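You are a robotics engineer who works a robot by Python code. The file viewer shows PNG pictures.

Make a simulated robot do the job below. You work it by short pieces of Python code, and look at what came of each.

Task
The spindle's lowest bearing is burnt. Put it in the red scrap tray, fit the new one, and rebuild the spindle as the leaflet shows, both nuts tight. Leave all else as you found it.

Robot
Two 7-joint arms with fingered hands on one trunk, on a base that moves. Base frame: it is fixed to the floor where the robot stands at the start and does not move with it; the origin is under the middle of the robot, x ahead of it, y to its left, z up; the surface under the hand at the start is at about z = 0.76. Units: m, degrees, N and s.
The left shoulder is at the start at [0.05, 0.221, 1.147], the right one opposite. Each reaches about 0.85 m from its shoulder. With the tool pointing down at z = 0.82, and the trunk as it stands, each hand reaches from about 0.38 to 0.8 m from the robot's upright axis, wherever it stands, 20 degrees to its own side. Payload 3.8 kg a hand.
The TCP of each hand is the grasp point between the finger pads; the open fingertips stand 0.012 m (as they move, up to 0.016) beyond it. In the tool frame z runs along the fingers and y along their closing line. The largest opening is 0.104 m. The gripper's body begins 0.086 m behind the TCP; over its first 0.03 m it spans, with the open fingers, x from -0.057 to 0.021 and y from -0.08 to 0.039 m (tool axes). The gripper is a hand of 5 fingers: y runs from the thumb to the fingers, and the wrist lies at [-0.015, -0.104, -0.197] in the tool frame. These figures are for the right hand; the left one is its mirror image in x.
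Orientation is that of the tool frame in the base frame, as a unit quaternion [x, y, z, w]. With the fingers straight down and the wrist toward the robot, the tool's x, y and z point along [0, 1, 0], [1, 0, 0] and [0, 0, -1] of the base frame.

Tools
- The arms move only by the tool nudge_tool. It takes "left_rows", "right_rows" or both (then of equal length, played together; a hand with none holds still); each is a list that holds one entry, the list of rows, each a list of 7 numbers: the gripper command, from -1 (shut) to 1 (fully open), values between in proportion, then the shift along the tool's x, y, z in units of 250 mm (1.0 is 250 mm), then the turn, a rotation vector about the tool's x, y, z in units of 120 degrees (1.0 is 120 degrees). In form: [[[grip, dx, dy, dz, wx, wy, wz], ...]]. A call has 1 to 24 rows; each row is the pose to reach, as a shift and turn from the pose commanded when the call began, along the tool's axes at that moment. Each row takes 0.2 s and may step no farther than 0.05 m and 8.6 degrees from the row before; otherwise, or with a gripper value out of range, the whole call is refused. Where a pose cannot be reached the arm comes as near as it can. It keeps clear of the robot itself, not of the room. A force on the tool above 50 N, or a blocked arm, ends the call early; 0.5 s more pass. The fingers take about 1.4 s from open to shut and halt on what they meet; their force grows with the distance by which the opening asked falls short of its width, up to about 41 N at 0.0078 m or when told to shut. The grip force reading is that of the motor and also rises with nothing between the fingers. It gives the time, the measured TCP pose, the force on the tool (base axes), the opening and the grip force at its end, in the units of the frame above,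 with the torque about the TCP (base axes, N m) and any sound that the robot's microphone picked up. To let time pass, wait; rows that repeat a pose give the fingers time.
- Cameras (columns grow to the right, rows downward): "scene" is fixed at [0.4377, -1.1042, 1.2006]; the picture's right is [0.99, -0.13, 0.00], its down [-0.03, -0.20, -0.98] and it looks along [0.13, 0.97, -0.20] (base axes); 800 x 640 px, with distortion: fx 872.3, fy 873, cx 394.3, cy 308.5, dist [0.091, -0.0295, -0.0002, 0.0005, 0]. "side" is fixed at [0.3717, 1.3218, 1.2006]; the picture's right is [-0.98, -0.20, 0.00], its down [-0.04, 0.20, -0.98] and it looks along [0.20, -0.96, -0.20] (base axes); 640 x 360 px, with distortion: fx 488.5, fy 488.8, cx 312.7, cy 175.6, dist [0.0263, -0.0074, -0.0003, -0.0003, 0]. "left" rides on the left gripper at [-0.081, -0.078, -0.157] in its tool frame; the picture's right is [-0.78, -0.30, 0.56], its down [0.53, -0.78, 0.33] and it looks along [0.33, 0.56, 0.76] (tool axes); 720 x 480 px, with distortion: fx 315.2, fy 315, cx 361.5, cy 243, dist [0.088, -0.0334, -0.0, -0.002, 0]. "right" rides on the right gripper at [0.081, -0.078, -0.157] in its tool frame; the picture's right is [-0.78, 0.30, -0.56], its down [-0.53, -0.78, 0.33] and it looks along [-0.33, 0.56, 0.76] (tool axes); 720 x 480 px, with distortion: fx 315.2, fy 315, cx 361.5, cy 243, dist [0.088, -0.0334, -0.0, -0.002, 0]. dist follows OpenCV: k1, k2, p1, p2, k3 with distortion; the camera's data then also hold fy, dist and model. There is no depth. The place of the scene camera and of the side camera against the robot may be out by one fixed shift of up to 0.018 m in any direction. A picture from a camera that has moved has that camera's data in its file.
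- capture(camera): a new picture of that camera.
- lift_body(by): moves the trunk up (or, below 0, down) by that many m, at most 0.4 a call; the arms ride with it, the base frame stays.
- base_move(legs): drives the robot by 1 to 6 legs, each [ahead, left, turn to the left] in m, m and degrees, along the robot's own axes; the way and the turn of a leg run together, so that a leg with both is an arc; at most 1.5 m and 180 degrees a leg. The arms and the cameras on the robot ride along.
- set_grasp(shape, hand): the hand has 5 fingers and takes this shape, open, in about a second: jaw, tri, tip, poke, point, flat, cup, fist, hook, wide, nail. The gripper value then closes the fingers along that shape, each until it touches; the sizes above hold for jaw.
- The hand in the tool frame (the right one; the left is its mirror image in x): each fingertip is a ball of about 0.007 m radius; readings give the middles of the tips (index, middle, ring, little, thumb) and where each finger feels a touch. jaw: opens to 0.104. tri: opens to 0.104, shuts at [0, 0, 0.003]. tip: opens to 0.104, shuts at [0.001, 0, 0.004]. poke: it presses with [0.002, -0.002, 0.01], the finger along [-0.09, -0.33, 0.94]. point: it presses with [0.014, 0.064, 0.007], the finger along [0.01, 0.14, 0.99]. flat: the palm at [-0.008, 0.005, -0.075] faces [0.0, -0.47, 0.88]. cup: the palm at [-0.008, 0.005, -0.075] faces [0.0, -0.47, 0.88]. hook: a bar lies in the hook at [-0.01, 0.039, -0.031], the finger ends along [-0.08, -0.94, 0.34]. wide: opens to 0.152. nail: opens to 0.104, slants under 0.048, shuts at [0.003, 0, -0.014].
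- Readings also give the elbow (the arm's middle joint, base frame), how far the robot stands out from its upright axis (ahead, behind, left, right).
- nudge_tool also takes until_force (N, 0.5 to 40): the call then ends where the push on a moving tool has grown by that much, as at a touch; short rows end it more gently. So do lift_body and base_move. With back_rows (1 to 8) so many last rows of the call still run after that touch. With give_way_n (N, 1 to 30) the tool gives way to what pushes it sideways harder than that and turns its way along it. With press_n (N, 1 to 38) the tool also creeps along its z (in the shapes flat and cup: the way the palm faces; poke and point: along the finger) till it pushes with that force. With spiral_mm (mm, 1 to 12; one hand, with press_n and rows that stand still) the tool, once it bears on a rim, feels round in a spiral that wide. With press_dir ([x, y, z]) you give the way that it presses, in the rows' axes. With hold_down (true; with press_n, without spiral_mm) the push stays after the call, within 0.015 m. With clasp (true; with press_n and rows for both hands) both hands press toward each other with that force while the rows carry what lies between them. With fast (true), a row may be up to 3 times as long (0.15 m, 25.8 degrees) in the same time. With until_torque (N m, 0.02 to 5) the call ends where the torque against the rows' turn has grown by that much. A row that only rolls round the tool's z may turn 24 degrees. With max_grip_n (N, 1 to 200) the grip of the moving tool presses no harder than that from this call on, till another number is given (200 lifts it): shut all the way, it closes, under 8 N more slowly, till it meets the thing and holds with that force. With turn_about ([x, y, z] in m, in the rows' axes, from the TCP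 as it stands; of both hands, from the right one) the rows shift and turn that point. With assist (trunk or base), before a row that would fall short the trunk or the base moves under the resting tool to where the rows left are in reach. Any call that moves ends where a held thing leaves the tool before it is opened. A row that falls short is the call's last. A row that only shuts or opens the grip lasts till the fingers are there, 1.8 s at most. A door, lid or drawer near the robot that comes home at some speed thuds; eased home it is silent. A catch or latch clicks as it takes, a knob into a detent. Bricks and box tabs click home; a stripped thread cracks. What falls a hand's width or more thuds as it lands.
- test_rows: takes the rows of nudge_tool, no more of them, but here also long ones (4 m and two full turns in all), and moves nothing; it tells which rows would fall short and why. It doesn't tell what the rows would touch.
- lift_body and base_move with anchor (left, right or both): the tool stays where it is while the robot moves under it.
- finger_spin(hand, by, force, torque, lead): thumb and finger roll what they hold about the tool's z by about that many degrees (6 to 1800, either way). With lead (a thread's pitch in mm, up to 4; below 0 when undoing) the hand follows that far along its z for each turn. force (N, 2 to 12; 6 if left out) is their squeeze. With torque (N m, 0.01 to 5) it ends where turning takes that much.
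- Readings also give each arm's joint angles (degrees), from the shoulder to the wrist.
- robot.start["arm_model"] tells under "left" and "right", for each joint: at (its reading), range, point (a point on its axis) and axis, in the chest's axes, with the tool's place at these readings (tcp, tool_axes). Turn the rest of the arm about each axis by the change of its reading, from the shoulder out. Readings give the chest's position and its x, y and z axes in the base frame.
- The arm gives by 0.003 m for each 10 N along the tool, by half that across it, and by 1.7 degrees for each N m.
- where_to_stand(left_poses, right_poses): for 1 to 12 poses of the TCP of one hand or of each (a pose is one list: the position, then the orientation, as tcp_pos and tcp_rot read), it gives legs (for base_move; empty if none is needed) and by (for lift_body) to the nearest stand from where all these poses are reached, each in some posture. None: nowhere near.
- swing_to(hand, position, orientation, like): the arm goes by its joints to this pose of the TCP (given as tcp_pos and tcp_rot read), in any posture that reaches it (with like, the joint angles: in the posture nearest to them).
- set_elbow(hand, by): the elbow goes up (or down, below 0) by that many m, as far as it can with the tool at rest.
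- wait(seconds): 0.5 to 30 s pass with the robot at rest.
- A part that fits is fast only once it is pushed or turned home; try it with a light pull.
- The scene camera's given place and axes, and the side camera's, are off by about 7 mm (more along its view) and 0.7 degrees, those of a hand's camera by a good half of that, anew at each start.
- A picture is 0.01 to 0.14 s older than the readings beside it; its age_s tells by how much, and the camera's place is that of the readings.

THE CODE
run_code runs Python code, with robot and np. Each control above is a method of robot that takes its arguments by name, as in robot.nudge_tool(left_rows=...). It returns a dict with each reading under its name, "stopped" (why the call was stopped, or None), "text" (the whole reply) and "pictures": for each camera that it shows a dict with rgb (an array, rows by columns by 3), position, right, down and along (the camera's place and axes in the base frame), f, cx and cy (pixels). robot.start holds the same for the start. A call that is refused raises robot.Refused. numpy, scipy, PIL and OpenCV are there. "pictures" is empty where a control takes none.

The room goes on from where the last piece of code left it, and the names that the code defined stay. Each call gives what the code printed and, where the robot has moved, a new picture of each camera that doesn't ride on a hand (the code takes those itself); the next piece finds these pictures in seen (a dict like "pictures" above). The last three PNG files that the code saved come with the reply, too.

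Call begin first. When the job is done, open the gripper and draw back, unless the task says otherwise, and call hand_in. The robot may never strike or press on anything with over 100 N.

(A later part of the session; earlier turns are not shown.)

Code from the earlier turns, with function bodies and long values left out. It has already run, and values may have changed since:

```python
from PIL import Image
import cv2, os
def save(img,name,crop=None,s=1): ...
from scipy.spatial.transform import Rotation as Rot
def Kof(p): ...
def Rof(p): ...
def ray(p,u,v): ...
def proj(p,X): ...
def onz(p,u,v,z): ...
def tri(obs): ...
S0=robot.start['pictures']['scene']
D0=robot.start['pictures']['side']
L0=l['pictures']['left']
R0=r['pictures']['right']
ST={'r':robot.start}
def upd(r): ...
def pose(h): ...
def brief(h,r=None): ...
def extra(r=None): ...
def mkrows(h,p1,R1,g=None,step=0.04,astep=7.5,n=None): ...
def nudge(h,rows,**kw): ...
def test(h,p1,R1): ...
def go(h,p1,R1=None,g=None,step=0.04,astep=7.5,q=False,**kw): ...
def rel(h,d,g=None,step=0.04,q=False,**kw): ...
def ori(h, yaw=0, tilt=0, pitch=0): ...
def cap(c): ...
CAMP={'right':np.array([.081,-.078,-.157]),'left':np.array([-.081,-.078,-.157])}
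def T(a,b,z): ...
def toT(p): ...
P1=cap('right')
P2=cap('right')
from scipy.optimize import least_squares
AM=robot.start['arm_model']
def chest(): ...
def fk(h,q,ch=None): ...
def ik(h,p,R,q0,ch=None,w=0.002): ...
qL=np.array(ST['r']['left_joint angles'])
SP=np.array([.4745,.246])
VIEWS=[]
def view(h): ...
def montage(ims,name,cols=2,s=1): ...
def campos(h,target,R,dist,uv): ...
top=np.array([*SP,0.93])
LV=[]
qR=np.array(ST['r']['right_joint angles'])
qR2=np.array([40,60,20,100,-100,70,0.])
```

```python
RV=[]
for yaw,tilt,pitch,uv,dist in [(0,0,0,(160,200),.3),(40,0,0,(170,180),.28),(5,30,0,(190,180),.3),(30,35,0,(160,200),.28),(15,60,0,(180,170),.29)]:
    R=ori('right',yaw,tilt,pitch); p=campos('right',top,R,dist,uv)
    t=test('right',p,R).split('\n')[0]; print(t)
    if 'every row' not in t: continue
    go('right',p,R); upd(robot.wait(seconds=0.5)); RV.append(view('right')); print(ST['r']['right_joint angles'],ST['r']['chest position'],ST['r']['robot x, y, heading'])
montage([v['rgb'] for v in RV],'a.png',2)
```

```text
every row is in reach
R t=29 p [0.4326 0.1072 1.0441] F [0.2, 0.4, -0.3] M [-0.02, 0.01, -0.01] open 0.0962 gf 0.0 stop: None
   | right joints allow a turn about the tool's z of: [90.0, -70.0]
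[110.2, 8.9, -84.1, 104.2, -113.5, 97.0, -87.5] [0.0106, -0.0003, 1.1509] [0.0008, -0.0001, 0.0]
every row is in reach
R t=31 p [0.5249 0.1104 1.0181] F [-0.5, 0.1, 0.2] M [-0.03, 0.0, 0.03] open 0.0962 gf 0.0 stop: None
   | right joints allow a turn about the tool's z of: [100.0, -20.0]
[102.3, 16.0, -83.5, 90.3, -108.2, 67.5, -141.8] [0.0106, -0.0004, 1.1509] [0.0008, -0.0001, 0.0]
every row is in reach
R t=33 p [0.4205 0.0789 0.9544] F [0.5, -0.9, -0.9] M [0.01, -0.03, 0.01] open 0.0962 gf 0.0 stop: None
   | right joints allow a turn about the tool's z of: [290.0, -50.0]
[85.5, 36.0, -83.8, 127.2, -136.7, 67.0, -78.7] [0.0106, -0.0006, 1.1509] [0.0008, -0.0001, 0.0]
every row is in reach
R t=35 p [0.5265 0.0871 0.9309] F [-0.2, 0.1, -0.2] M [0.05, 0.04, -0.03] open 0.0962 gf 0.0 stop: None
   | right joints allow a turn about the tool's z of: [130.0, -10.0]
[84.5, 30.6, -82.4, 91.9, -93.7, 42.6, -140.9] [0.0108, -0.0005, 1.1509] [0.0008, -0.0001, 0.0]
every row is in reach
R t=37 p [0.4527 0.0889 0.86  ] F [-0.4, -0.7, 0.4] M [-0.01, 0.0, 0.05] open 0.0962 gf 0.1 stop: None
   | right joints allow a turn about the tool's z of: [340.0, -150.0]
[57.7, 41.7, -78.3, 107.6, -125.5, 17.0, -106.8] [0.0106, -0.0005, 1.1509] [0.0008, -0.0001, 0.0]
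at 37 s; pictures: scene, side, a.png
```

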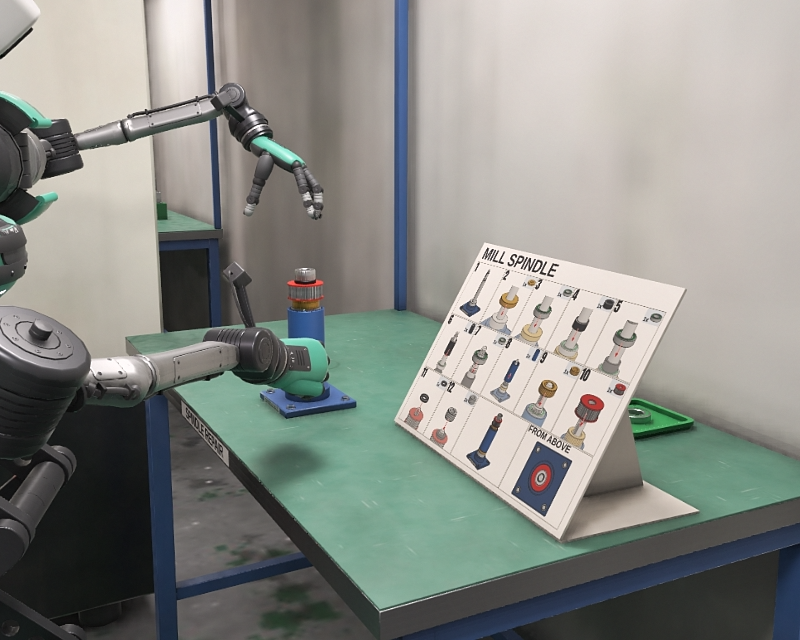

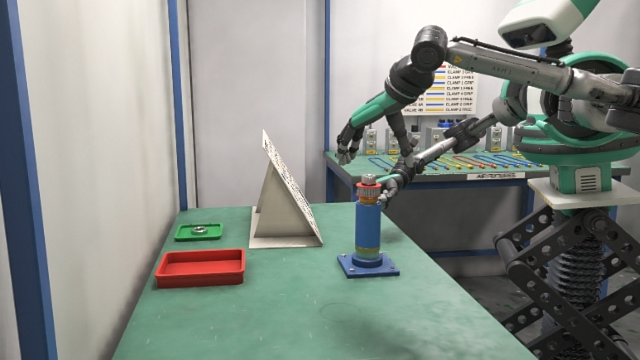

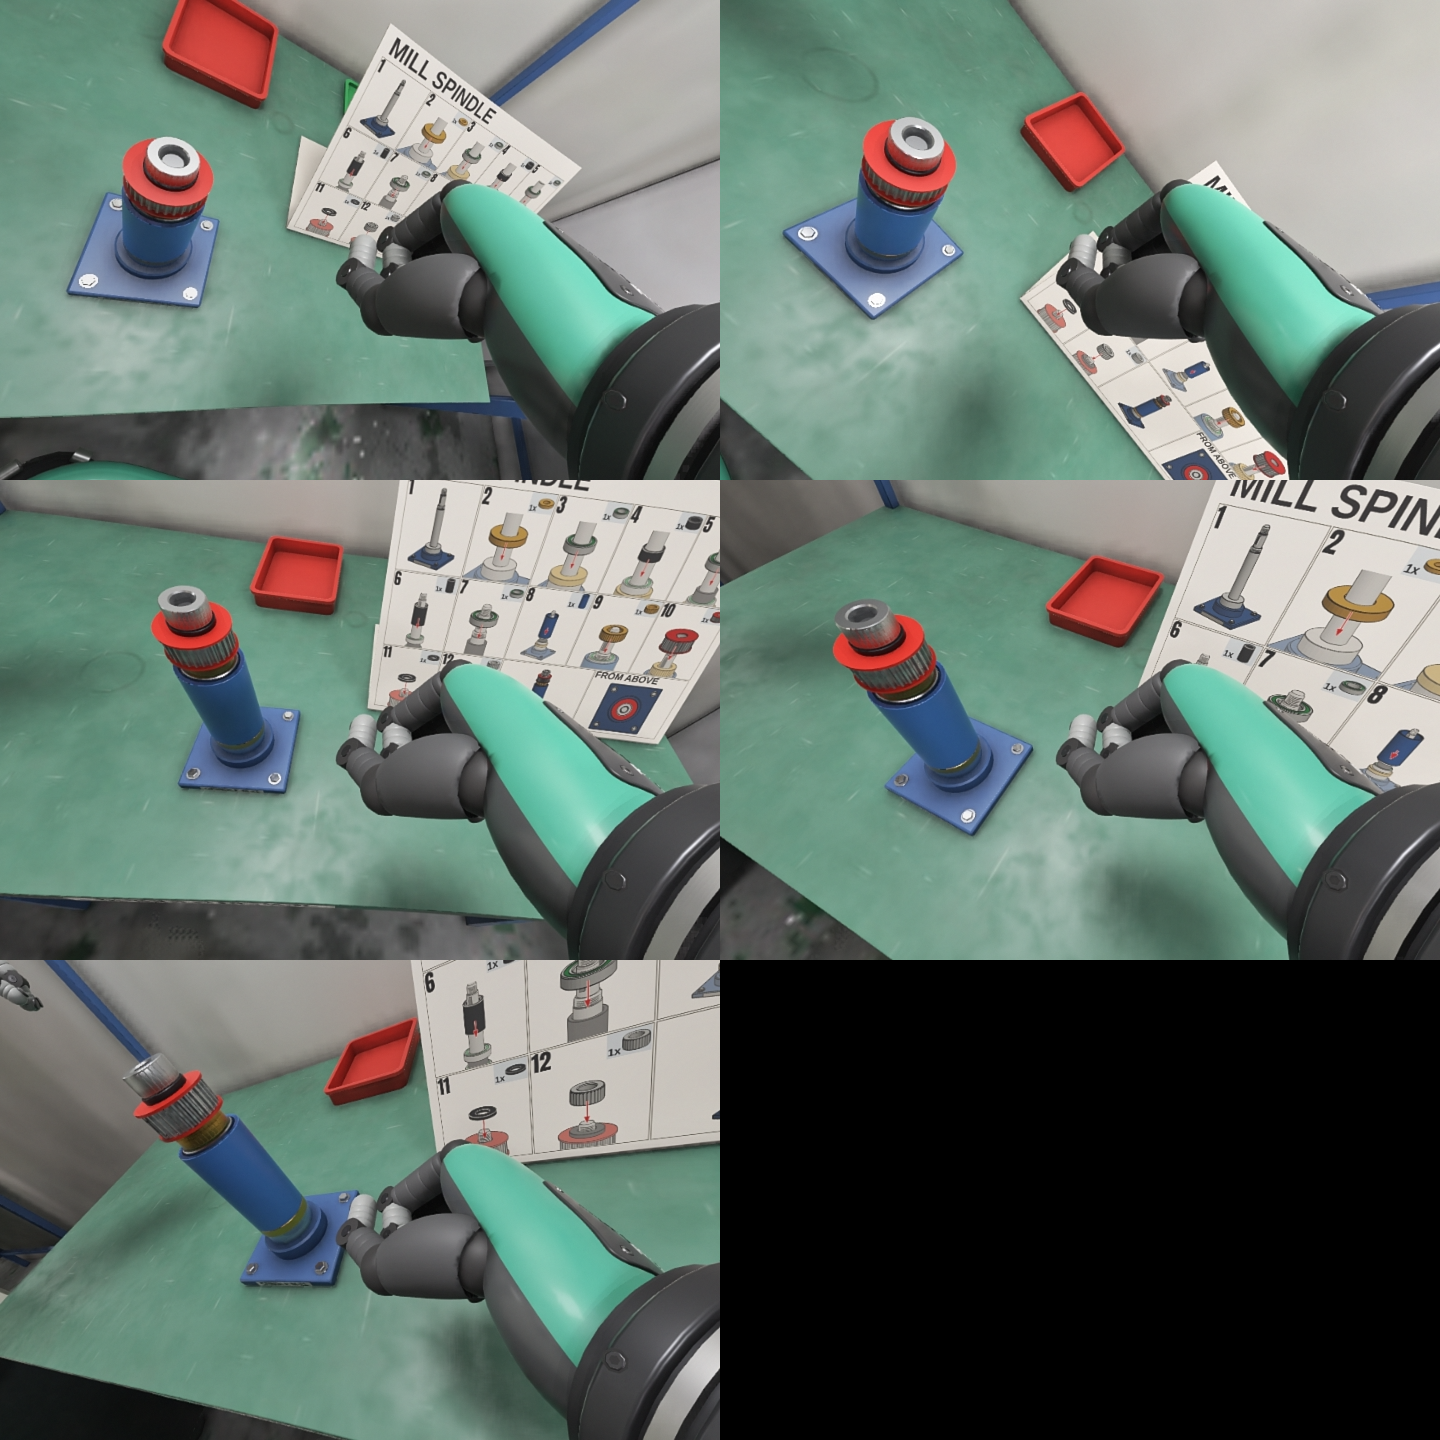

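```python
from scipy.ndimage import map_coordinates, gaussian_filter
OBS=[(LV[0],dict(FL=(506,260),NL=(579,310),NR=(644,244),BL=(600,126),FB=(485,87))),
(LV[1],dict(FL=(514,293),NL=(620,287),NR=(599,203),BL=(476,158),FB=(367,187),TL=(266,65))),
(LV[2],dict(FR=(499,261),FL=(560,311),NL=(626,255),BL=(433,233),FB=(356,308),TR=(188,100))),
(LV[3],dict(FL=(424,282),NL=(506,308),NR=(519,243),FR=(444,225),BL=(441,169),FB=(335,144))),
(LV[4],dict(FL=(399,279),NL=(457,348),NR=(501,312),FR=(447,251),BL=(473,220),FB=(398,146))),
(LV[5],dict(FL=(449,322),NL=(489,401),NR=(565,374),FB=(503,167))),
(RV[0],dict(NL=(88,281),NR=(190,294),FR=(207,225),FL=(117,204),BL=(288,229),TL=(390,24),TR=(581,168),FB=(301,136))),
(RV[1],dict(NL=(87,233),NR=(156,300),FR=(229,250),BL=(300,298),TL=(496,161))),
(RV[2],dict(NL=(193,293),NR=(275,298),FR=(288,236),BL=(368,229),BR=(657,264))),
(RV[3],dict(NL=(181,300),NR=(248,335),FR=(297,268))),
(RV[4],dict(NL=(252,309),NR=(321,307),FR=(343,237))),
(VIEWS[0],dict(NR=(78.5,289.5),FR=(138,226),BL=(232,253),TL=(364,79),BR=(429,376.5))),
]
OBS[0:0]=[]
for P,h in ((R0,'right'),(L0,'left'),(P1,'right'),(P2,'right')): P['h']=h
OBS+= [(R0,dict(FR=(26,267.5),BL=(156,262),TL=(228,28.5))),(L0,dict(FL=(540.5,291),NL=(604,335),NR=(657,284),BL=(617,180),FB=(513.5,136.5),TL=(500,21))),(P1,dict(TR=(629.5,121))),(P2,dict(TL=(232.5,3),BL=(61,288)))]
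CAL={'left':np.zeros(6),'right':np.zeros(6),'scene':np.zeros(6),'side':np.zeros(6)}
def corr(P,c=None):
    c=CAL[P['h']] if c is None else c
    Q=dict(P); M=Rof(P); u,_,vt=np.linalg.svd(M); M=u@vt
    Q['position']=np.array(P['position'])+M.T@c[:3]
    M2=Rot.from_rotvec(c[3:]).as_matrix()@M
    Q['right'],Q['down'],Q['along']=M2; return Q
names=['NL','NR','FL','FR','BL','FB','TL','TR','BR']
X0=np.array([tri([(P,*o[n]) for P,o in OBS if n in o])[0] for n in names])
def res(x,det=False):
    c={'left':x[:6],'right':x[6:12]};X=x[12:].reshape(-1,3);r=[]
    for P,o in OBS:
        Q=corr(P,c[P['h']]); e=[proj(Q,X[names.index(n)])+.5-np.array(uv) for n,uv in o.items()]
        if det: print(P['h'],{n:np.round(v,1).tolist() for n,v in zip(o,e)})
        r+=list(np.ravel(e))
    return np.r_[r,x[:3]/.004,x[3:6]/.007,x[6:9]/.004,x[9:12]/.007]
s=least_squares(res,np.r_[np.zeros(12),X0.ravel()],loss='soft_l1',x_scale=.001)
res(s.x,True); print(s.x[:6],s.x[6:12]); XB=dict(zip(names,s.x[12:].reshape(-1,3)))
for n in names: print(n,XB[n],toT(XB[n]))
print(np.mean([XB[n] for n in names[:4]],0))
CAL['left']=s.x[:6];CAL['right']=s.x[6:12]
```

```text
left {'FL': [-0.3, -0.2], 'NL': [0.0, -0.9], 'NR': [-0.0, -0.1], 'BL': [-0.8, -0.9], 'FB': [-1.5, -0.4]}
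left {'FL': [0.3, 0.0], 'NL': [0.0, -0.1], 'NR': [0.8, 0.3], 'BL': [-0.1, 0.3], 'FB': [0.1, 0.5], 'TL': [-0.2, 0.0]}
left {'FR': [-0.9, -0.2], 'FL': [-0.7, 0.1], 'NL': [-1.1, 0.3], 'BL': [0.5, -0.3], 'FB': [-0.6, 0.3], 'TR': [-0.3, 0.3]}
left {'FL': [1.4, 0.2], 'NL': [1.4, -0.0], 'NR': [0.3, -0.4], 'FR': [0.8, -0.9], 'BL': [1.5, -0.4], 'FB': [0.6, -0.1]}
left {'FL': [-0.0, -0.0], 'NL': [-0.2, 0.8], 'NR': [0.1, -1.6], 'FR': [-0.3, 2.1], 'BL': [-1.3, -0.5], 'FB': [0.4, 0.0]}
left {'FL': [-0.7, 0.4], 'NL': [-1.1, -0.2], 'NR': [-0.4, -0.8], 'FB': [-0.2, 1.1]}
right {'NL': [-0.0, -0.3], 'NR': [-0.2, -0.3], 'FR': [-0.3, 0.0], 'FL': [0.3, -0.4], 'BL': [-0.9, -0.9], 'TL': [0.7, -0.5], 'TR': [0.8, 0.5], 'FB': [0.5, 0.1]}
right {'NL': [0.4, 0.0], 'NR': [-0.0, -0.1], 'FR': [-0.6, -0.2], 'BL': [0.1, 0.4], 'TL': [-0.6, -0.4]}
right {'NL': [-1.2, 0.9], 'NR': [-1.3, 1.1], 'FR': [-0.8, -0.3], 'BL': [-0.6, -0.8], 'BR': [-0.0, -0.0]}
right {'NL': [0.4, 0.3], 'NR': [0.5, 1.3], 'FR': [0.8, 0.4]}
right {'NL': [-0.5, -0.8], 'NR': [0.0, 0.2], 'FR': [0.8, -0.2]}
right {'NR': [0.4, -1.2], 'FR': [0.8, -1.2], 'BL': [0.0, -0.5], 'TL': [0.8, -0.5], 'BR': [0.0, 0.0]}
right {'FR': [-0.7, 0.4], 'BL': [-0.7, 1.3], 'TL': [-0.6, 0.6]}
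left {'FL': [-0.0, 0.1], 'NL': [1.0, 0.6], 'NR': [0.4, 0.3], 'BL': [0.7, 0.5], 'FB': [0.4, 0.3], 'TL': [0.4, 0.3]}
right {'TR': [-0.2, -0.1]}
right {'TL': [0.2, 0.3], 'BL': [0.8, 1.3]}
[-0.0035 -0.0022  0.0044  0.002   0.0008 -0.0044] [-0.0011  0.0041 -0.004  -0.0024 -0.0028 -0.0041]
NL [0.4269 0.2772 0.7733] [0.1311 0.6367 0.7733]
NR [0.4584 0.1905 0.7733] [0.131  0.5446 0.7733]
FL [0.5134 0.3092 0.7744] [0.2233 0.6372 0.7744]
FR [0.5452 0.2225 0.7743] [0.2235 0.5449 0.7743]
BL [0.6117 0.1302 0.7665] [0.2545 0.4355 0.7665]
FB [0.7912 0.1885 0.7673] [0.4431 0.4288 0.7673]
TL [0.7547 0.1752 1.0261] [0.4043 0.4288 1.0261]
TR [ 0.879  -0.2248  1.0265] [0.3842 0.0104 1.0265]
BR [ 0.7406 -0.2723  0.7626] [0.238  0.0131 0.7626]
[0.486  0.2498 0.7738]
at 37 s; pictures: none, as the robot has not moved
```

```python
def circ(c,r,n=72,R=None):
    t=np.linspace(0,2*np.pi,n,endpoint=False); v=np.c_[r*np.cos(t),r*np.sin(t),0*t]
    if R is not None: v=R.apply(v)
    return np.array(c)+v
def rays(Q,uv):
    n=cv2.undistortPoints(np.array(uv,float).reshape(-1,1,2),Kof(Q),np.array(Q['dist'],float))[:,0]
    d=np.c_[n,np.ones(len(n))]@Rof(Q); return np.array(Q['position']),d/np.linalg.norm(d,axis=1)[:,None]
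def redness(im): im=im.astype(float); return im[...,0]-.5*(im[...,1]+im[...,2])
def edges(Q,c,r,ch,win=5,thr=12,sign=-1,n=72,sel=None):
    A=proj(Q,circ(c,r,n)); t=np.roll(A,-1,0)-np.roll(A,1,0); N=np.c_[t[:,1],-t[:,0]]; N/=np.linalg.norm(N,axis=1)[:,None]
    if np.mean(np.sum(N*(A-A.mean(0)),1))<0: N=-N
    s=np.arange(-win,win+.01,.2); out=[]
    for k,(a,nn) in enumerate(zip(A,N)):
        if sel is not None and not sel(circ(c,r,n)[k]): continue
        pts=a+s[:,None]*nn
        if pts.min()<1 or pts[:,0].max()>ch.shape[1]-2 or pts[:,1].max()>ch.shape[0]-2: continue
        v=gaussian_filter(map_coordinates(ch,[pts[:,1],pts[:,0]],order=1),3); g=np.gradient(v)*5
        g=np.abs(g) if sign==0 else g*sign; i=np.argmax(g)
        if g[i]>thr and 1<i<len(s)-2: out.append(pts[i])
    return np.array(out).reshape(-1,2)
def cres(Q,uv,c,r):
    if len(uv)==0: return np.zeros(0)
    A=proj(Q,circ(c,r,240)); d=uv[:,None]-A[None]; i=np.argmin((d**2).sum(2),1)
    t=A[(i+1)%240]-A[i-1]; t/=np.linalg.norm(t,axis=1)[:,None]; e=uv-A[i]
    return e[:,0]*t[:,1]-e[:,1]*t[:,0]
def overlay(Q,circs,center,half=70,s=4,pts=None,marks=None):
    u,v=proj(Q,center); u0=int(round(u-half));v0=int(round(v-half))
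    im=Image.fromarray(Q['rgb']).crop((u0,v0,u0+2*half,v0+2*half)).resize((2*half*s,2*half*s),Image.BICUBIC); im=np.array(im)
    f=lambda a:tuple(int(round(x)) for x in (np.array(a)-[u0,v0]+.5)*s-.5)
    for cr in circs:
        for a in proj(Q,circ(cr[0],cr[1],48,cr[2] if len(cr)>2 else None)): cv2.circle(im,f(a),1,(255,255,0),-1)
    if pts is not None:
        for a in pts: cv2.circle(im,f(a),1,(0,255,255),-1)
    if marks is not None:
        for a in np.atleast_2d(proj(Q,marks)): cv2.drawMarker(im,f(a),(255,0,255),cv2.MARKER_CROSS,10,1)
    return im
print(tri([(corr(LV[0]),546,160),(corr(LV[3]),531,112),(corr(LV[4]),607,141),(corr(LV[5]),584,257),(corr(RV[2]),181,118),(corr(RV[3]),142,133),(corr(RV[0]),173,158)]))
SP=np.array([.486,.2498])
cs=[([*SP,.9755],.017),([*SP,.955],.029)]
montage([overlay(corr(P),cs,[*SP,.96],60,4) for P in (LV[0],LV[3],LV[4],RV[0],RV[3],RV[4])],'a.png',3)
```

```text
(array([0.486 , 0.2492, 0.9776]), [0.000446804258867947, 0.0007282183509805721, 0.001142734584922734, 0.0004232521082870014, 0.000332132496914338, 0.0006163812122857286, 0.0018199247905266813])
at 37 s; pictures: a.png
```

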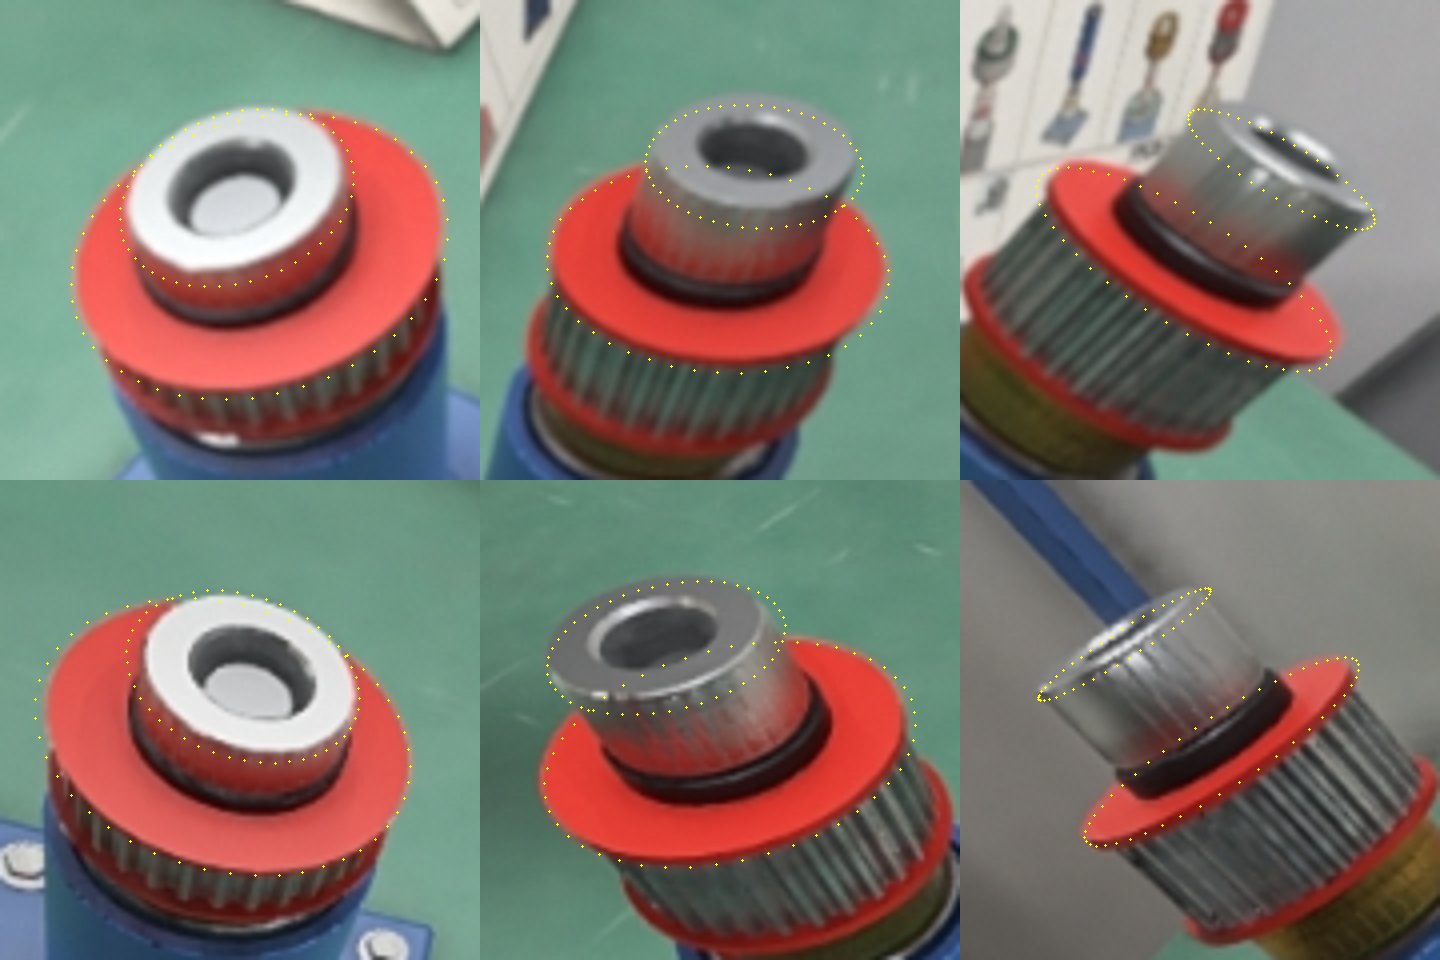

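```python
ED=[]
for P in LV+RV:
    Q=corr(P); cam=Q['position']; c=np.array([*SP,.956]); ch=redness(P['rgb'])
    dirc=(cam-c)[:2]/np.linalg.norm((cam-c)[:2])
    far=edges(Q,c,.0283,ch,4,12,-1,sel=lambda X:(X-c)[:2]@dirc<-.004)
    near=edges(Q,c-[0,0,.001],.0283,ch,4,12,-1,sel=lambda X:(X-c)[:2]@dirc>.008)
    ED.append((P,far,near))
def res2(x,det=False):
    r=list(res(x[:-5])); c={'left':x[:6],'right':x[6:12]}; cx,cy,zt,zb,rr=x[-5:]
    for P,far,near in ED:
        Q=corr(P,c[P['h']]); e=np.r_[cres(Q,far,[cx,cy,zt],rr),cres(Q,near,[cx,cy,zb],rr)]
        if det: print(len(e),np.round(np.median(np.abs(e)),2),end='; ')
        r+=list(e*.4)
    return np.array(r)
s2=least_squares(res2,np.r_[s.x,*SP,.956,.955,.0283],loss='soft_l1',f_scale=.5,x_scale=.001,max_nfev=15)
res2(s2.x,True); print(); print(s2.x[:6],s2.x[6:12],s2.x[-5:]); XB=dict(zip(names,s2.x[12:-5].reshape(-1,3))); print(np.mean([XB[n] for n in names[:4]],0))
CAL['left']=s2.x[:6];CAL['right']=s2.x[6:12]
def planeview(Q,o,ex,ey,xr,yr,res=.00025,grid=.01):
    xs=np.arange(xr[0],xr[1],res);ys=np.arange(yr[1],yr[0],-res)
    X=np.array(o)+xs[None,:,None]*np.array(ex)+ys[:,None,None]*np.array(ey)
    c=(X-Q['position'])@Rof(Q).T; x=c[...,0]/c[...,2];y=c[...,1]/c[...,2];r2=x*x+y*y;k1,k2,p1,p2,_=Q['dist']
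    f=1+k1*r2+k2*r2*r2;u=Q['f']*(x*f+2*p1*x*y+p2*(r2+2*x*x))+Q['cx'];v=Q['fy']*(y*f+p1*(r2+2*y*y)+2*p2*x*y)+Q['cy']
    u[(c[...,2]<0)|(r2>3)]=-10
    im=cv2.remap(Q['rgb'],u.astype(np.float32),v.astype(np.float32),cv2.INTER_CUBIC)
    if grid:
        for yy in np.arange(np.ceil(yr[0]/grid)*grid,yr[1],grid):
            j=int(round((yr[1]-yy)/res)); im[j:j+1,::6]=(255,255,0); cv2.putText(im,'%d'%round(yy*1000),(0,j-2),0,.4,(255,255,0),1)
        for xx in np.arange(np.ceil(xr[0]/grid)*grid,xr[1],grid):
            i=int(round((xx-xr[0])/res)); im[::(3 if abs(xx)<1e-6 else 8),i:i+1]=(0,255,255); cv2.putText(im,'%d'%round(xx*1000),(i+2,10),0,.35,(0,255,255),1)
    return im
def sideview(Q,c,zr,w=.05,res=.00025,grid=.01):
    d=np.r_[np.array(c[:2])-Q['position'][:2],0];d/=np.linalg.norm(d);ex=np.array([d[1],-d[0],0])
    return planeview(Q,[c[0],c[1],0],ex,[0,0,1],(-w,w),zr,res,grid)
def topview(Q,c,z,w=.04,res=.0002,grid=.01):
    # picture up = +x, picture right = -y
    return planeview(Q,[c[0],c[1],z],[0,-1,0],[1,0,0],(-w,w),(-w,w),res,grid)
S0['h']='scene';D0['h']='side'
montage([sideview(corr(RV[4]),SP,(.75,1.0)),sideview(corr(LV[4]),SP,(.75,1.0)),sideview(S0,SP,(.75,1.0))],'a.png',3)
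```

```text
52 0.19; 51 0.68; 56 0.82; 48 0.32; 47 0.28; 49 0.59; 52 0.11; 50 0.23; 48 0.64; 48 0.88; 47 0.7; 
[-0.0023 -0.002   0.0065  0.0006  0.0017 -0.0065] [-0.0029  0.0028 -0.0037 -0.0014 -0.0048 -0.0031] [0.4858 0.25   0.957  0.9555 0.0279]
[0.4861 0.2503 0.7749]
at 37 s; pictures: a.png
```

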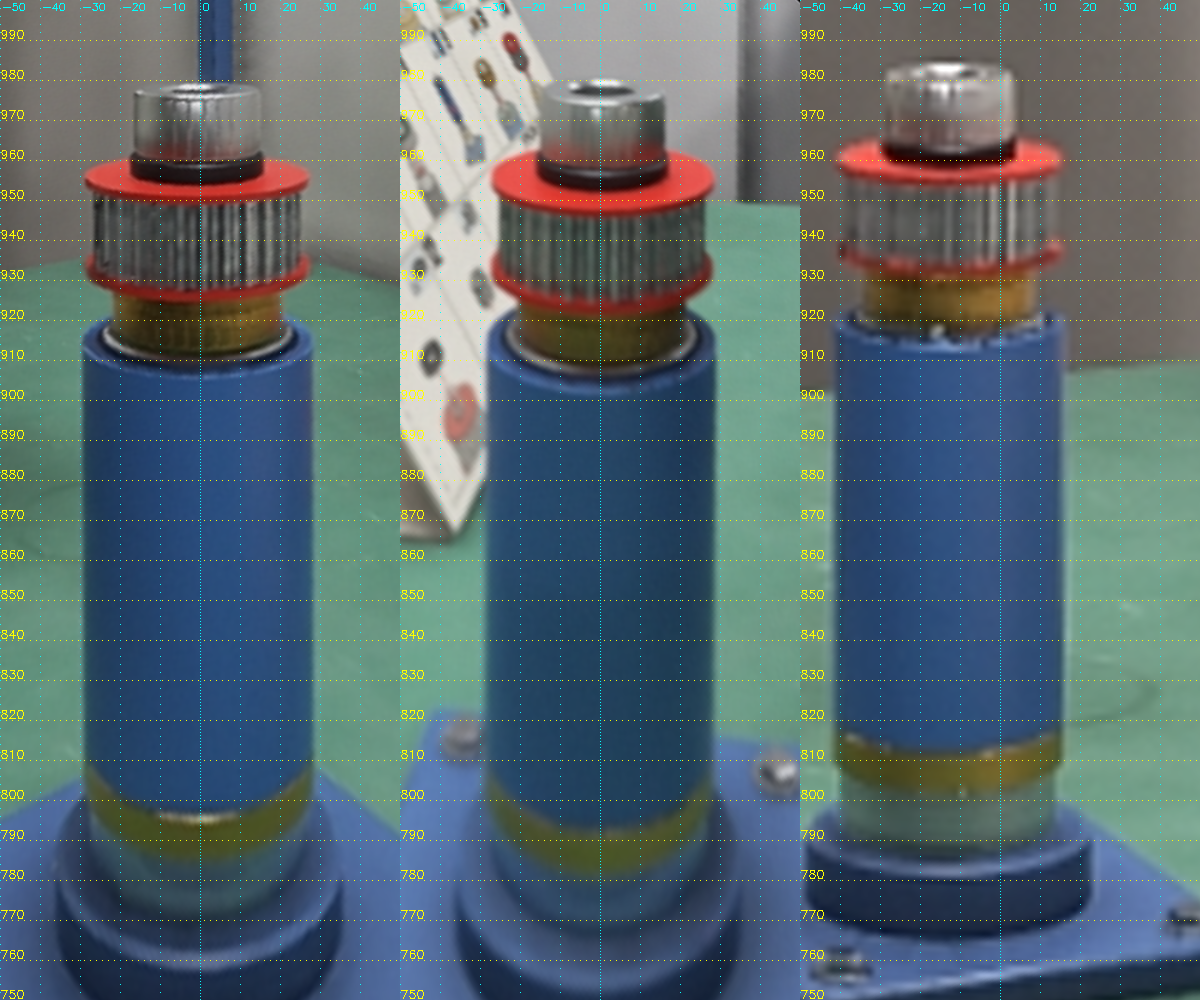

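```python
SP=np.array([.4859,.2501])
def grip(h,g,n=1,**kw):
    return nudge(h,[[g,0,0,0,0,0,0]]*n,**kw)
FT={}
for sh in ('nail','jaw','tri','tip'):
    upd(robot.set_grasp(shape=sh,hand='left')); print(sh)
    for g in (0.4,0.1,-0.1,-0.4):
        r=grip('left',g,2); FT[sh,g]=(r['left_opening'],np.array(r['left_fingertips'])); print(g,r['left_opening'],(np.array(r['left_fingertips'])*1000).round(0).astype(int).tolist())
# fixed cameras
for P,o in ((S0,dict(NR=(250+287/7-.5,255+1058/7-.5),NL=(250+145/7-.5,255+948/7-.5),FR=(250+668/7-.5,255+998/7-.5),BL=(395,420),TL=(484.5,242.5),TR=(685,288),BR=(560,540))),(D0,dict(NL=(325+538/8-.5,165+820/8-.5),FL=(325+215/8-.5,165+836/8-.5),FR=(325+148/8-.5,165+722/8-.5),BL=(322,245),FB=(249,246),TL=(264,141)))):
    for n,uv in o.items(): print(P['h'],n,proj(P,XB[n]).round(1),np.round(uv,1))
```

```text
nail
0.4 0.0716 [[0, 43, 5], [8, -4, -47], [26, -7, -54], [36, -8, -62], [0, -44, 2]]
0.1 0.0572 [[0, 34, -7], [8, -5, -49], [24, -7, -56], [36, -8, -62], [0, -36, -8]]
-0.1 0.0475 [[-1, 30, -14], [9, -4, -47], [25, -7, -55], [37, -8, -61], [-1, -30, -15]]
-0.4 0.0307 [[-2, 22, -14], [9, -4, -47], [25, -7, -55], [36, -8, -63], [-2, -23, -15]]
jaw
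0.4 0.0702 [[-6, 43, 4], [11, 43, 5], [27, 44, 0], [44, 46, -13], [0, -44, 4]]
0.1 0.0565 [[-7, 36, 4], [10, 36, 5], [26, 37, -1], [43, 38, -12], [0, -36, 3]]
-0.1 0.0468 [[-6, 31, 4], [10, 31, 4], [27, 32, 0], [44, 34, -12], [0, -33, 3]]
-0.4 0.0299 [[-6, 22, 4], [11, 22, 4], [28, 24, 0], [43, 26, -12], [0, -23, 2]]
tri
0.4 0.0748 [[-10, 45, 4], [9, 43, 5], [25, -7, -56], [37, -8, -62], [0, -44, 2]]
0.1 0.0567 [[-9, 36, 4], [9, 36, 4], [25, -7, -55], [37, -8, -62], [0, -37, 3]]
-0.1 0.0457 [[-9, 30, 4], [9, 31, 4], [25, -7, -55], [37, -8, -62], [0, -31, 3]]
-0.4 0.0276 [[-9, 22, 4], [8, 22, 3], [25, -7, -55], [37, -8, -62], [0, -22, 3]]
tip
0.4 0.0734 [[0, 43, 3], [9, -4, -47], [25, -7, -55], [36, -8, -62], [0, -44, 3]]
0.1 0.0569 [[1, 36, 4], [9, -4, -47], [25, -7, -55], [36, -8, -62], [1, -37, 3]]
-0.1 0.0461 [[0, 29, 4], [9, -4, -47], [25, -7, -55], [36, -8, -61], [0, -31, 3]]
-0.4 0.0238 [[0, 22, 5], [9, -4, -47], [25, -8, -56], [36, -8, -62], [0, -22, 4]]
scene NR [298.9 408.3] [290.5 405.6]
scene NL [278.4 392.4] [270.2 389.9]
scene FR [353.1 399. ] [344.9 397.1]
scene BL [402.6 421.6] [395 420]
scene TL [492.1 243.9] [484.5 242.5]
scene TR [691.8 289.3] [685 288]
scene BR [573.6 542.3] [560 540]
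side NL [383.7 267.8] [391.8 267. ]
side FL [343.7 269.6] [351.4 269. ]
side FR [335.9 254.8] [343.  254.8]
side BL [316.3 243.6] [322 245]
side FB [244.2 245.6] [249 246]
side TL [256.6 146. ] [264 141]
at 61 s; pictures: scene, side
```

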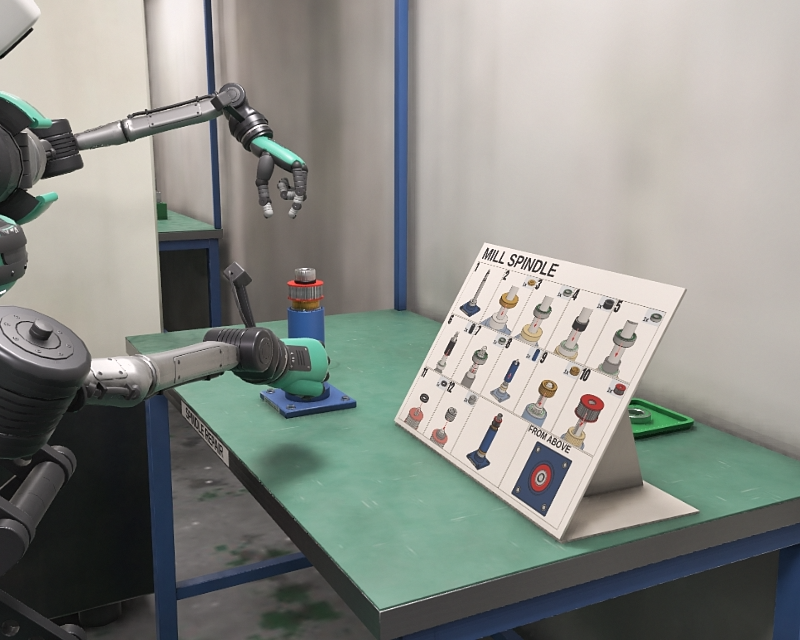

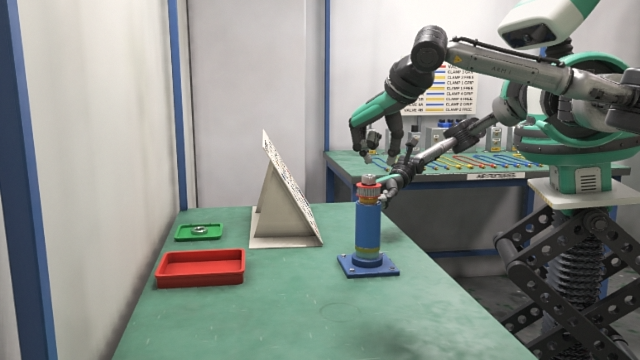

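```python
def fitfixed(P,o):
    f=lambda c: np.r_[np.ravel([proj(corr(P,c),XB[n])-uv for n,uv in o.items()]),c[:3]/.012,c[3:]/.012]
    s=least_squares(f,np.zeros(6),x_scale=.001); CAL[P['h']]=s.x; print(s.x,np.abs(s.fun).max())
XB['top']=np.array([*SP,.9775])
fitfixed(S0,dict(NR=(290.5,405.6),NL=(270.2,389.9),FR=(344.9,397.1),BL=(395,420),TL=(484.5,242.5),TR=(685,288),top=(250+387/7-.5,255+102/7-.5)))
fitfixed(D0,dict(NL=(391.8,267),FL=(351.4,269),FR=(343,254.8),BL=(322,245),FB=(249,246),top=(325+352/8-.5,165+85/8-.5)))
def V(h):
    P=cap(h); P['h']=h
    if h in ('left','right'): P['tcp'],P['R']=pose(h)
    return corr(P)
def goto(h,p,R=None,tol=.0004,**kw):
    R=pose(h)[1] if R is None else R
    r=go(h,p,R,q=True,**kw)
    for k in range(3):
        if r['stopped']: break
        p0,R0_=pose(h)
        if np.linalg.norm(p0-p)<tol and np.degrees((R0_.inv()*R).magnitude())<.15: break
        r=go(h,p,R,q=True)
    brief(h); return r
ROBS=ori('right',15,62); POBS=campos('right',[*SP,.97],ROBS,.23,(175,105)); print(POBS,POBS+ROBS.apply(CAMP['right']))
go('right',POBS,ROBS)
RV0=ori('left',-30,0)
grip('left',0.0)
goto('left',np.array([*SP,1.02]),RV0); extra(); print(ST['r']['left_joint angles'])
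a=V('left');b=V('right')
montage([a['rgb'],b['rgb']],'a.png',2)
```

```text
[-0.0016  0.0013  0.0033  0.0015 -0.0099  0.004 ] 0.8213193772716402
[-0.0136  0.0065  0.0083 -0.0046  0.0013 -0.0041] 1.1519323319498653
[0.4533 0.1542 0.852 ] [0.404  0.0369 0.9972]
R t=62 p [0.4526 0.1548 0.8531] F [0.4, 0.2, -0.3] M [-0.01, 0.01, 0.01] open 0.0962 gf 0.2 stop: None
   | right joints allow a turn about the tool's z of: [170.0, -120.0]
L t=66 p [0.4857 0.2492 1.0214] F [0.6, -0.3, -0.3] M [0.01, -0.03, 0.01] open 0.0502 gf 0.1 stop: None
   | left joints allow a turn about the tool's z of: [170.0, -170.0]
[98.1, 78.2, -78.2, 118.2, 88.6, -64.1, 11.3]
at 66 s; pictures: scene, side, a.png
```

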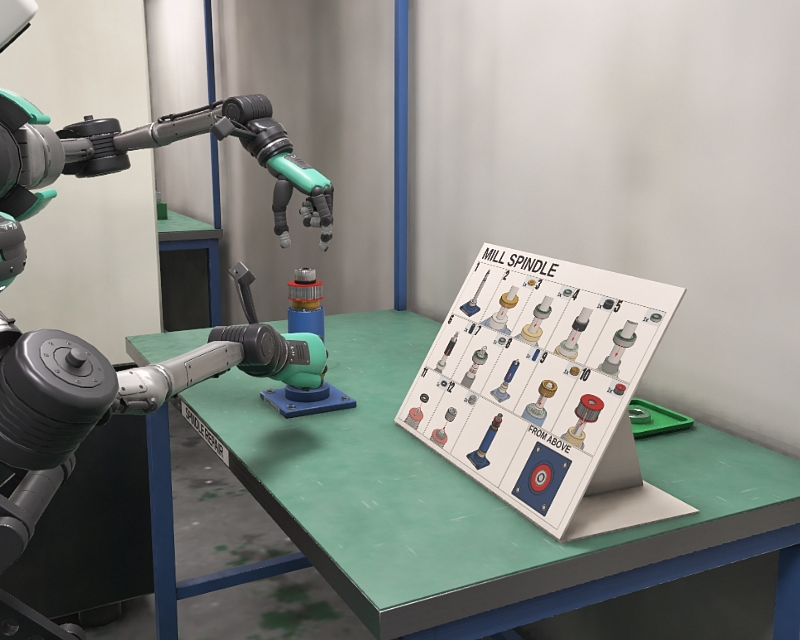

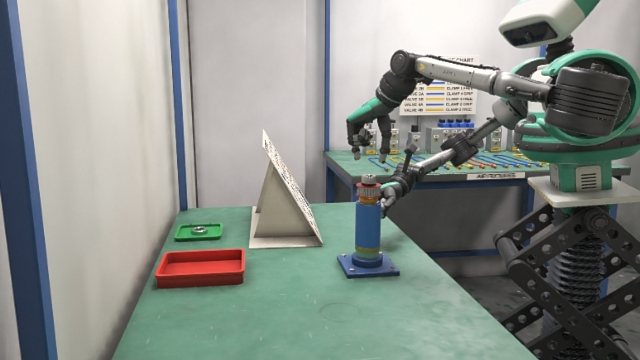

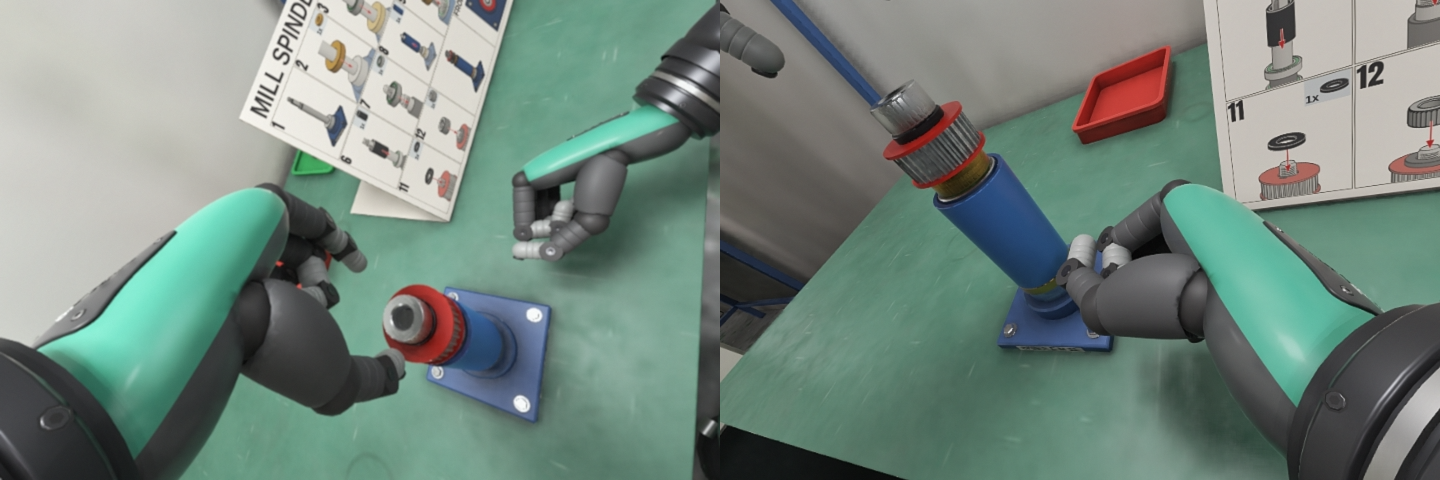

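```python
def rerr(h,R): return np.degrees((pose(h)[1]*R.inv()).as_rotvec())
tg=np.array([*SP,1.02])
for k in range(2):
    upd(robot.wait(seconds=0.5)); print('wait',(pose('left')[0]-tg)*1000,rerr('left',RV0),ST['r']['left_joint angles'])
for k in range(5):
    go('left',tg,RV0,q=True); print('go',(pose('left')[0]-tg)*1000,rerr('left',RV0),ST['r']['left_joint angles'],ST['r']['chest position'])
for k in range(2):
    upd(robot.wait(seconds=0.5)); print('wait',(pose('left')[0]-tg)*1000,rerr('left',RV0))
for k in range(2):
    grip('left',0.0); print('null',(pose('left')[0]-tg)*1000,rerr('left',RV0))
```

```text
wait [-0.2 -0.7  1.5] [ 0.2139 -0.1412 -0.2544] [98.1, 78.2, -78.2, 118.2, 88.6, -64.1, 11.2]
wait [-0.2 -0.7  1.4] [ 0.2139 -0.1412 -0.2544] [98.1, 78.2, -78.2, 118.2, 88.6, -64.1, 11.2]
go [-0.6  0.3 -0.9] [-0.1984 -0.1145  0.3562] [97.8, 78.7, -78.2, 118.3, 88.7, -63.6, 11.6] [0.0104, -0.0004, 1.1544]
go [-0.5 -0.6 -0.8] [ 0.1566 -0.0419 -0.2544] [97.9, 78.2, -78.2, 118.0, 88.6, -63.9, 11.1] [0.0104, -0.0005, 1.1544]
go [0.1 1.2 0.5] [-0.4123  0.0266  0.2572] [97.8, 78.4, -78.1, 117.9, 88.8, -63.8, 11.4] [0.0103, -0.0004, 1.1544]
go [0.3 0.7 0.2] [ 0.1566 -0.042  -0.0978] [97.8, 78.1, -78.1, 117.8, 88.7, -64.0, 11.0] [0.0104, -0.0005, 1.1544]
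go [-0.8 -0.7 -1.9] [ 0.1565 -0.0419 -0.155 ] [97.8, 78.2, -78.1, 118.1, 88.5, -64.0, 11.2] [0.0103, -0.0004, 1.1544]
wait [-0.8 -0.5 -1.9] [ 0.1565 -0.0419 -0.155 ]
wait [-0.7 -0.4 -1.9] [ 0.1565 -0.0419 -0.155 ]
null [-0.7 -0.4 -1.9] [ 0.1565 -0.0419 -0.155 ]
null [-0.7 -0.4 -1.9] [ 0.1565 -0.0419 -0.155 ]
at 72 s; pictures: scene, side
```

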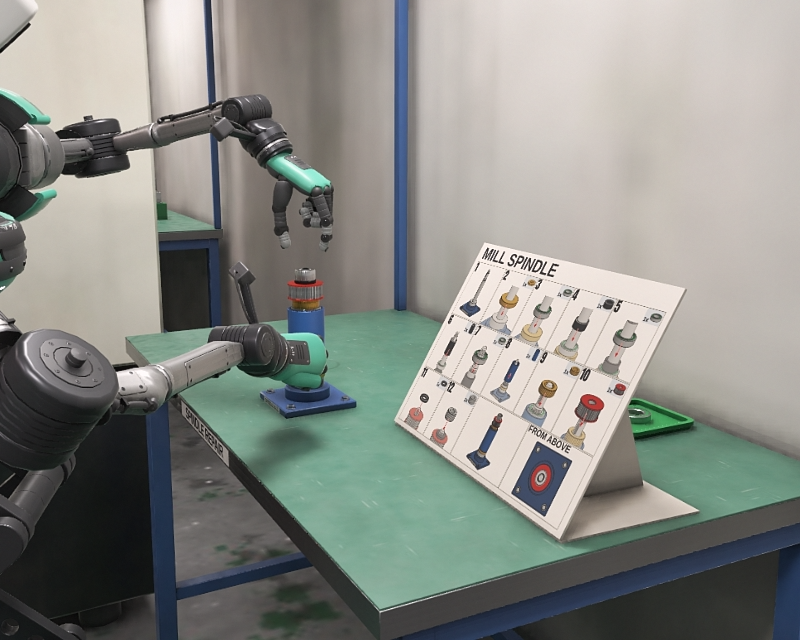

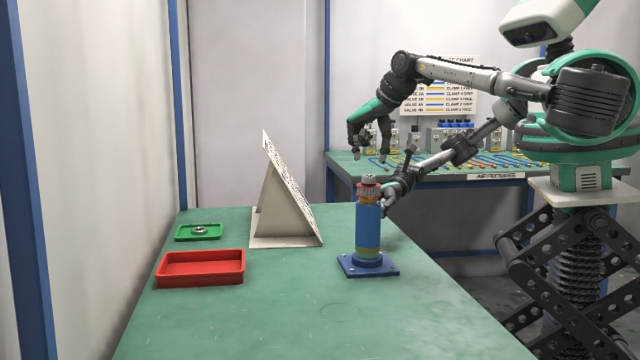

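```python
def flange_fit(Q,c0,zt=.957,rr=.0279):
    c=np.array([*c0,zt]); ch=redness(Q['rgb']); cam=Q['position']; dirc=(cam-c)[:2]/np.linalg.norm((cam-c)[:2])
    far=edges(Q,c,rr,ch,5,12,-1,sel=lambda X:(X-c)[:2]@dirc<-.004)
    near=edges(Q,c-[0,0,.0015],rr,ch,5,12,-1,sel=lambda X:(X-c)[:2]@dirc>.008)
    f=lambda x: np.r_[cres(Q,far,[x[0],x[1],zt],rr),cres(Q,near,[x[0],x[1],zt-.0015],rr)]
    s=least_squares(f,c0,loss='cauchy',f_scale=.4,x_scale=.001); return np.array([*s.x,zt])
for k in range(8):
    d=(0.0005 if k<4 else 0.004)*(1 if k%2==0 else -1)
    nudge('left',[[0,0,0,d/.25,0,0,0]]*2)
    Q=V('left'); c=flange_fit(Q,SP)
    print(d,(pose('left')[0]-tg)*1000,rerr('left',RV0).round(2),'seen centre',(c[:2]-SP)*1000,proj(Q,c))
```

```text
0.0005 [-0.5 -0.3 -2.2] [ 0.16 -0.04 -0.16] seen centre [ 1.5632 -1.9915] [415.3984 320.9046]
-0.0005 [-0.5 -0.4 -2.3] [ 0.16 -0.04 -0.16] seen centre [ 1.5677 -1.9808] [415.3369 320.9233]
0.0005 [ 0.5 -1.  -1.1] [ 0.16 -0.04 -0.1 ] seen centre [1.4449 0.6203] [415.2891 322.041 ]
-0.0005 [ 0.5 -1.  -1.1] [ 0.16 -0.04 -0.16] seen centre [1.3922 0.6288] [415.3392 322.1765]
0.004 [ 0.1 -0.4 -5. ] [ 0.    0.   -0.16] seen centre [ 0.7507 -0.9541] [412.1199 320.9143]
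-0.004 [ 0.7 -1.7 -0.6] [ 0.06 -0.1  -0.1 ] seen centre [ 1.53   -0.0117] [414.5442 321.4219]
0.004 [-1.2 -1.6 -3.5] [ 0.    0.   -0.16] seen centre [ 1.2232 -0.6905] [412.3614 320.3146]
-0.004 [ 0.5 -0.6 -0.8] [ 0.06 -0.1  -0.1 ] seen centre [ 0.723  -0.9728] [414.9782 321.1469]
at 76 s; pictures: scene, side
```

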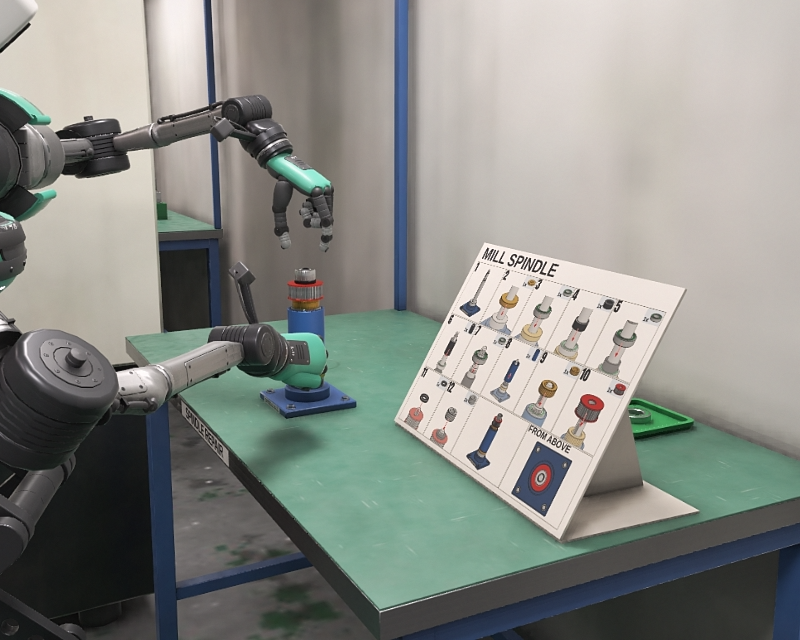

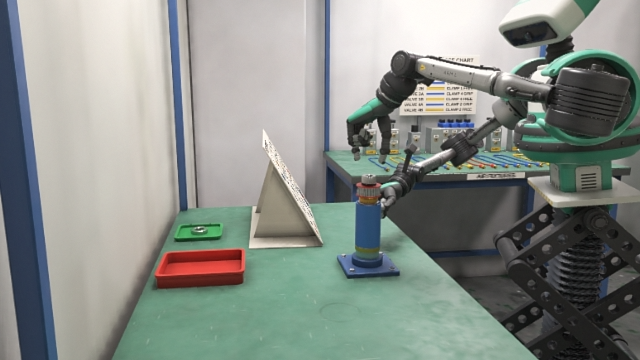

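```python
# ---- refit mounts in tool frame
ALLV=[P for P,o in OBS if 'tcp' in P]
MNT={}
for h in ('left','right'):
    vs=[P for P in VIEWS if P['h']==h]
    t=np.mean([P['R'].inv().apply(P['position']-P['tcp']) for P in vs],0)
    M=Rot.from_matrix([P['R'].inv().as_matrix()@Rof(P).T for P in vs]).mean()
    print(h,t,np.std([P['R'].inv().apply(P['position']-P['tcp']) for P in vs],0),[round(np.degrees((M.inv()*Rot.from_matrix(P['R'].inv().as_matrix()@Rof(P).T)).magnitude()),2) for P in vs])
    MNT[h]=(t,M)
for P in ALLV:
    P['pos_raw']=P.get('pos_raw',np.array(P['position'])); P['position']=.5*(P['pos_raw']+P['tcp']+P['R'].apply(MNT[P['h']][0]))
nV=len(OBS)
def res3(x):
    c={'left':x[:6],'right':x[6:12]};X=x[12:39].reshape(-1,3);cx,cy,zt,zb,rr=x[39:44];D=x[44:].reshape(-1,3);r=[]
    for k,(P,o) in enumerate(OBS):
        Q=corr(P,c[P['h']]);Q['position']=Q['position']+D[k]
        r+=list(np.ravel(proj(Q,X[[names.index(n) for n in o]])+.3-np.array(list(o.values())))/.6)
        if k<len(ED):
            _,far,near=ED[k]; r+=list(np.r_[cres(Q,far,[cx,cy,zt],rr),cres(Q,near,[cx,cy,zb],rr)]/1.2)
    return np.r_[r,x[:3]/.004,x[3:6]/.007,x[6:9]/.004,x[9:12]/.007,D.ravel()/.0005,(X[:4,:2].mean(0)-[cx,cy])/.0003,(X[:4,2]-X[:4,2].mean())/.0002]
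s3=least_squares(res3,np.r_[s2.x,np.zeros(3*nV)],loss='soft_l1',f_scale=1.5,x_scale=.001,max_nfev=10)
print(s3.x[:6],s3.x[6:12],s3.x[39:44],np.std(s3.x[44:]))
cov=np.linalg.inv(s3.jac.T@s3.jac); sd=np.sqrt(np.diag(cov)); print(sd[:12]*1000,sd[39:44]*1000)
CAL['left']=s3.x[:6];CAL['right']=s3.x[6:12];XB.update(zip(names,s3.x[12:39].reshape(-1,3)))
```

```text
left [-0.0811 -0.0774 -0.1572] [0.0005 0.0011 0.0007] [np.float64(0.1), np.float64(0.11), np.float64(0.09), np.float64(0.1), np.float64(0.12), np.float64(0.15)]
right [ 0.0826 -0.0777 -0.1571] [0.0005 0.0009 0.0005] [np.float64(0.13), np.float64(0.12), np.float64(0.11), np.float64(0.06), np.float64(0.09), np.float64(0.14)]
[-0.0024 -0.0013  0.0046  0.0014  0.0024 -0.0016] [-0.0026  0.0029 -0.0048  0.0008 -0.005  -0.0039] [0.4853 0.2499 0.9572 0.9558 0.028 ] 0.00033568441898358485
[0.6591 0.5905 0.8438 1.3342 1.1378 1.6923 0.7297 0.7147 0.813  1.5247 1.3463 1.5174] [0.4014 0.3304 0.5444 0.5361 0.1096]
at 76 s; pictures: none, as the robot has not moved
```

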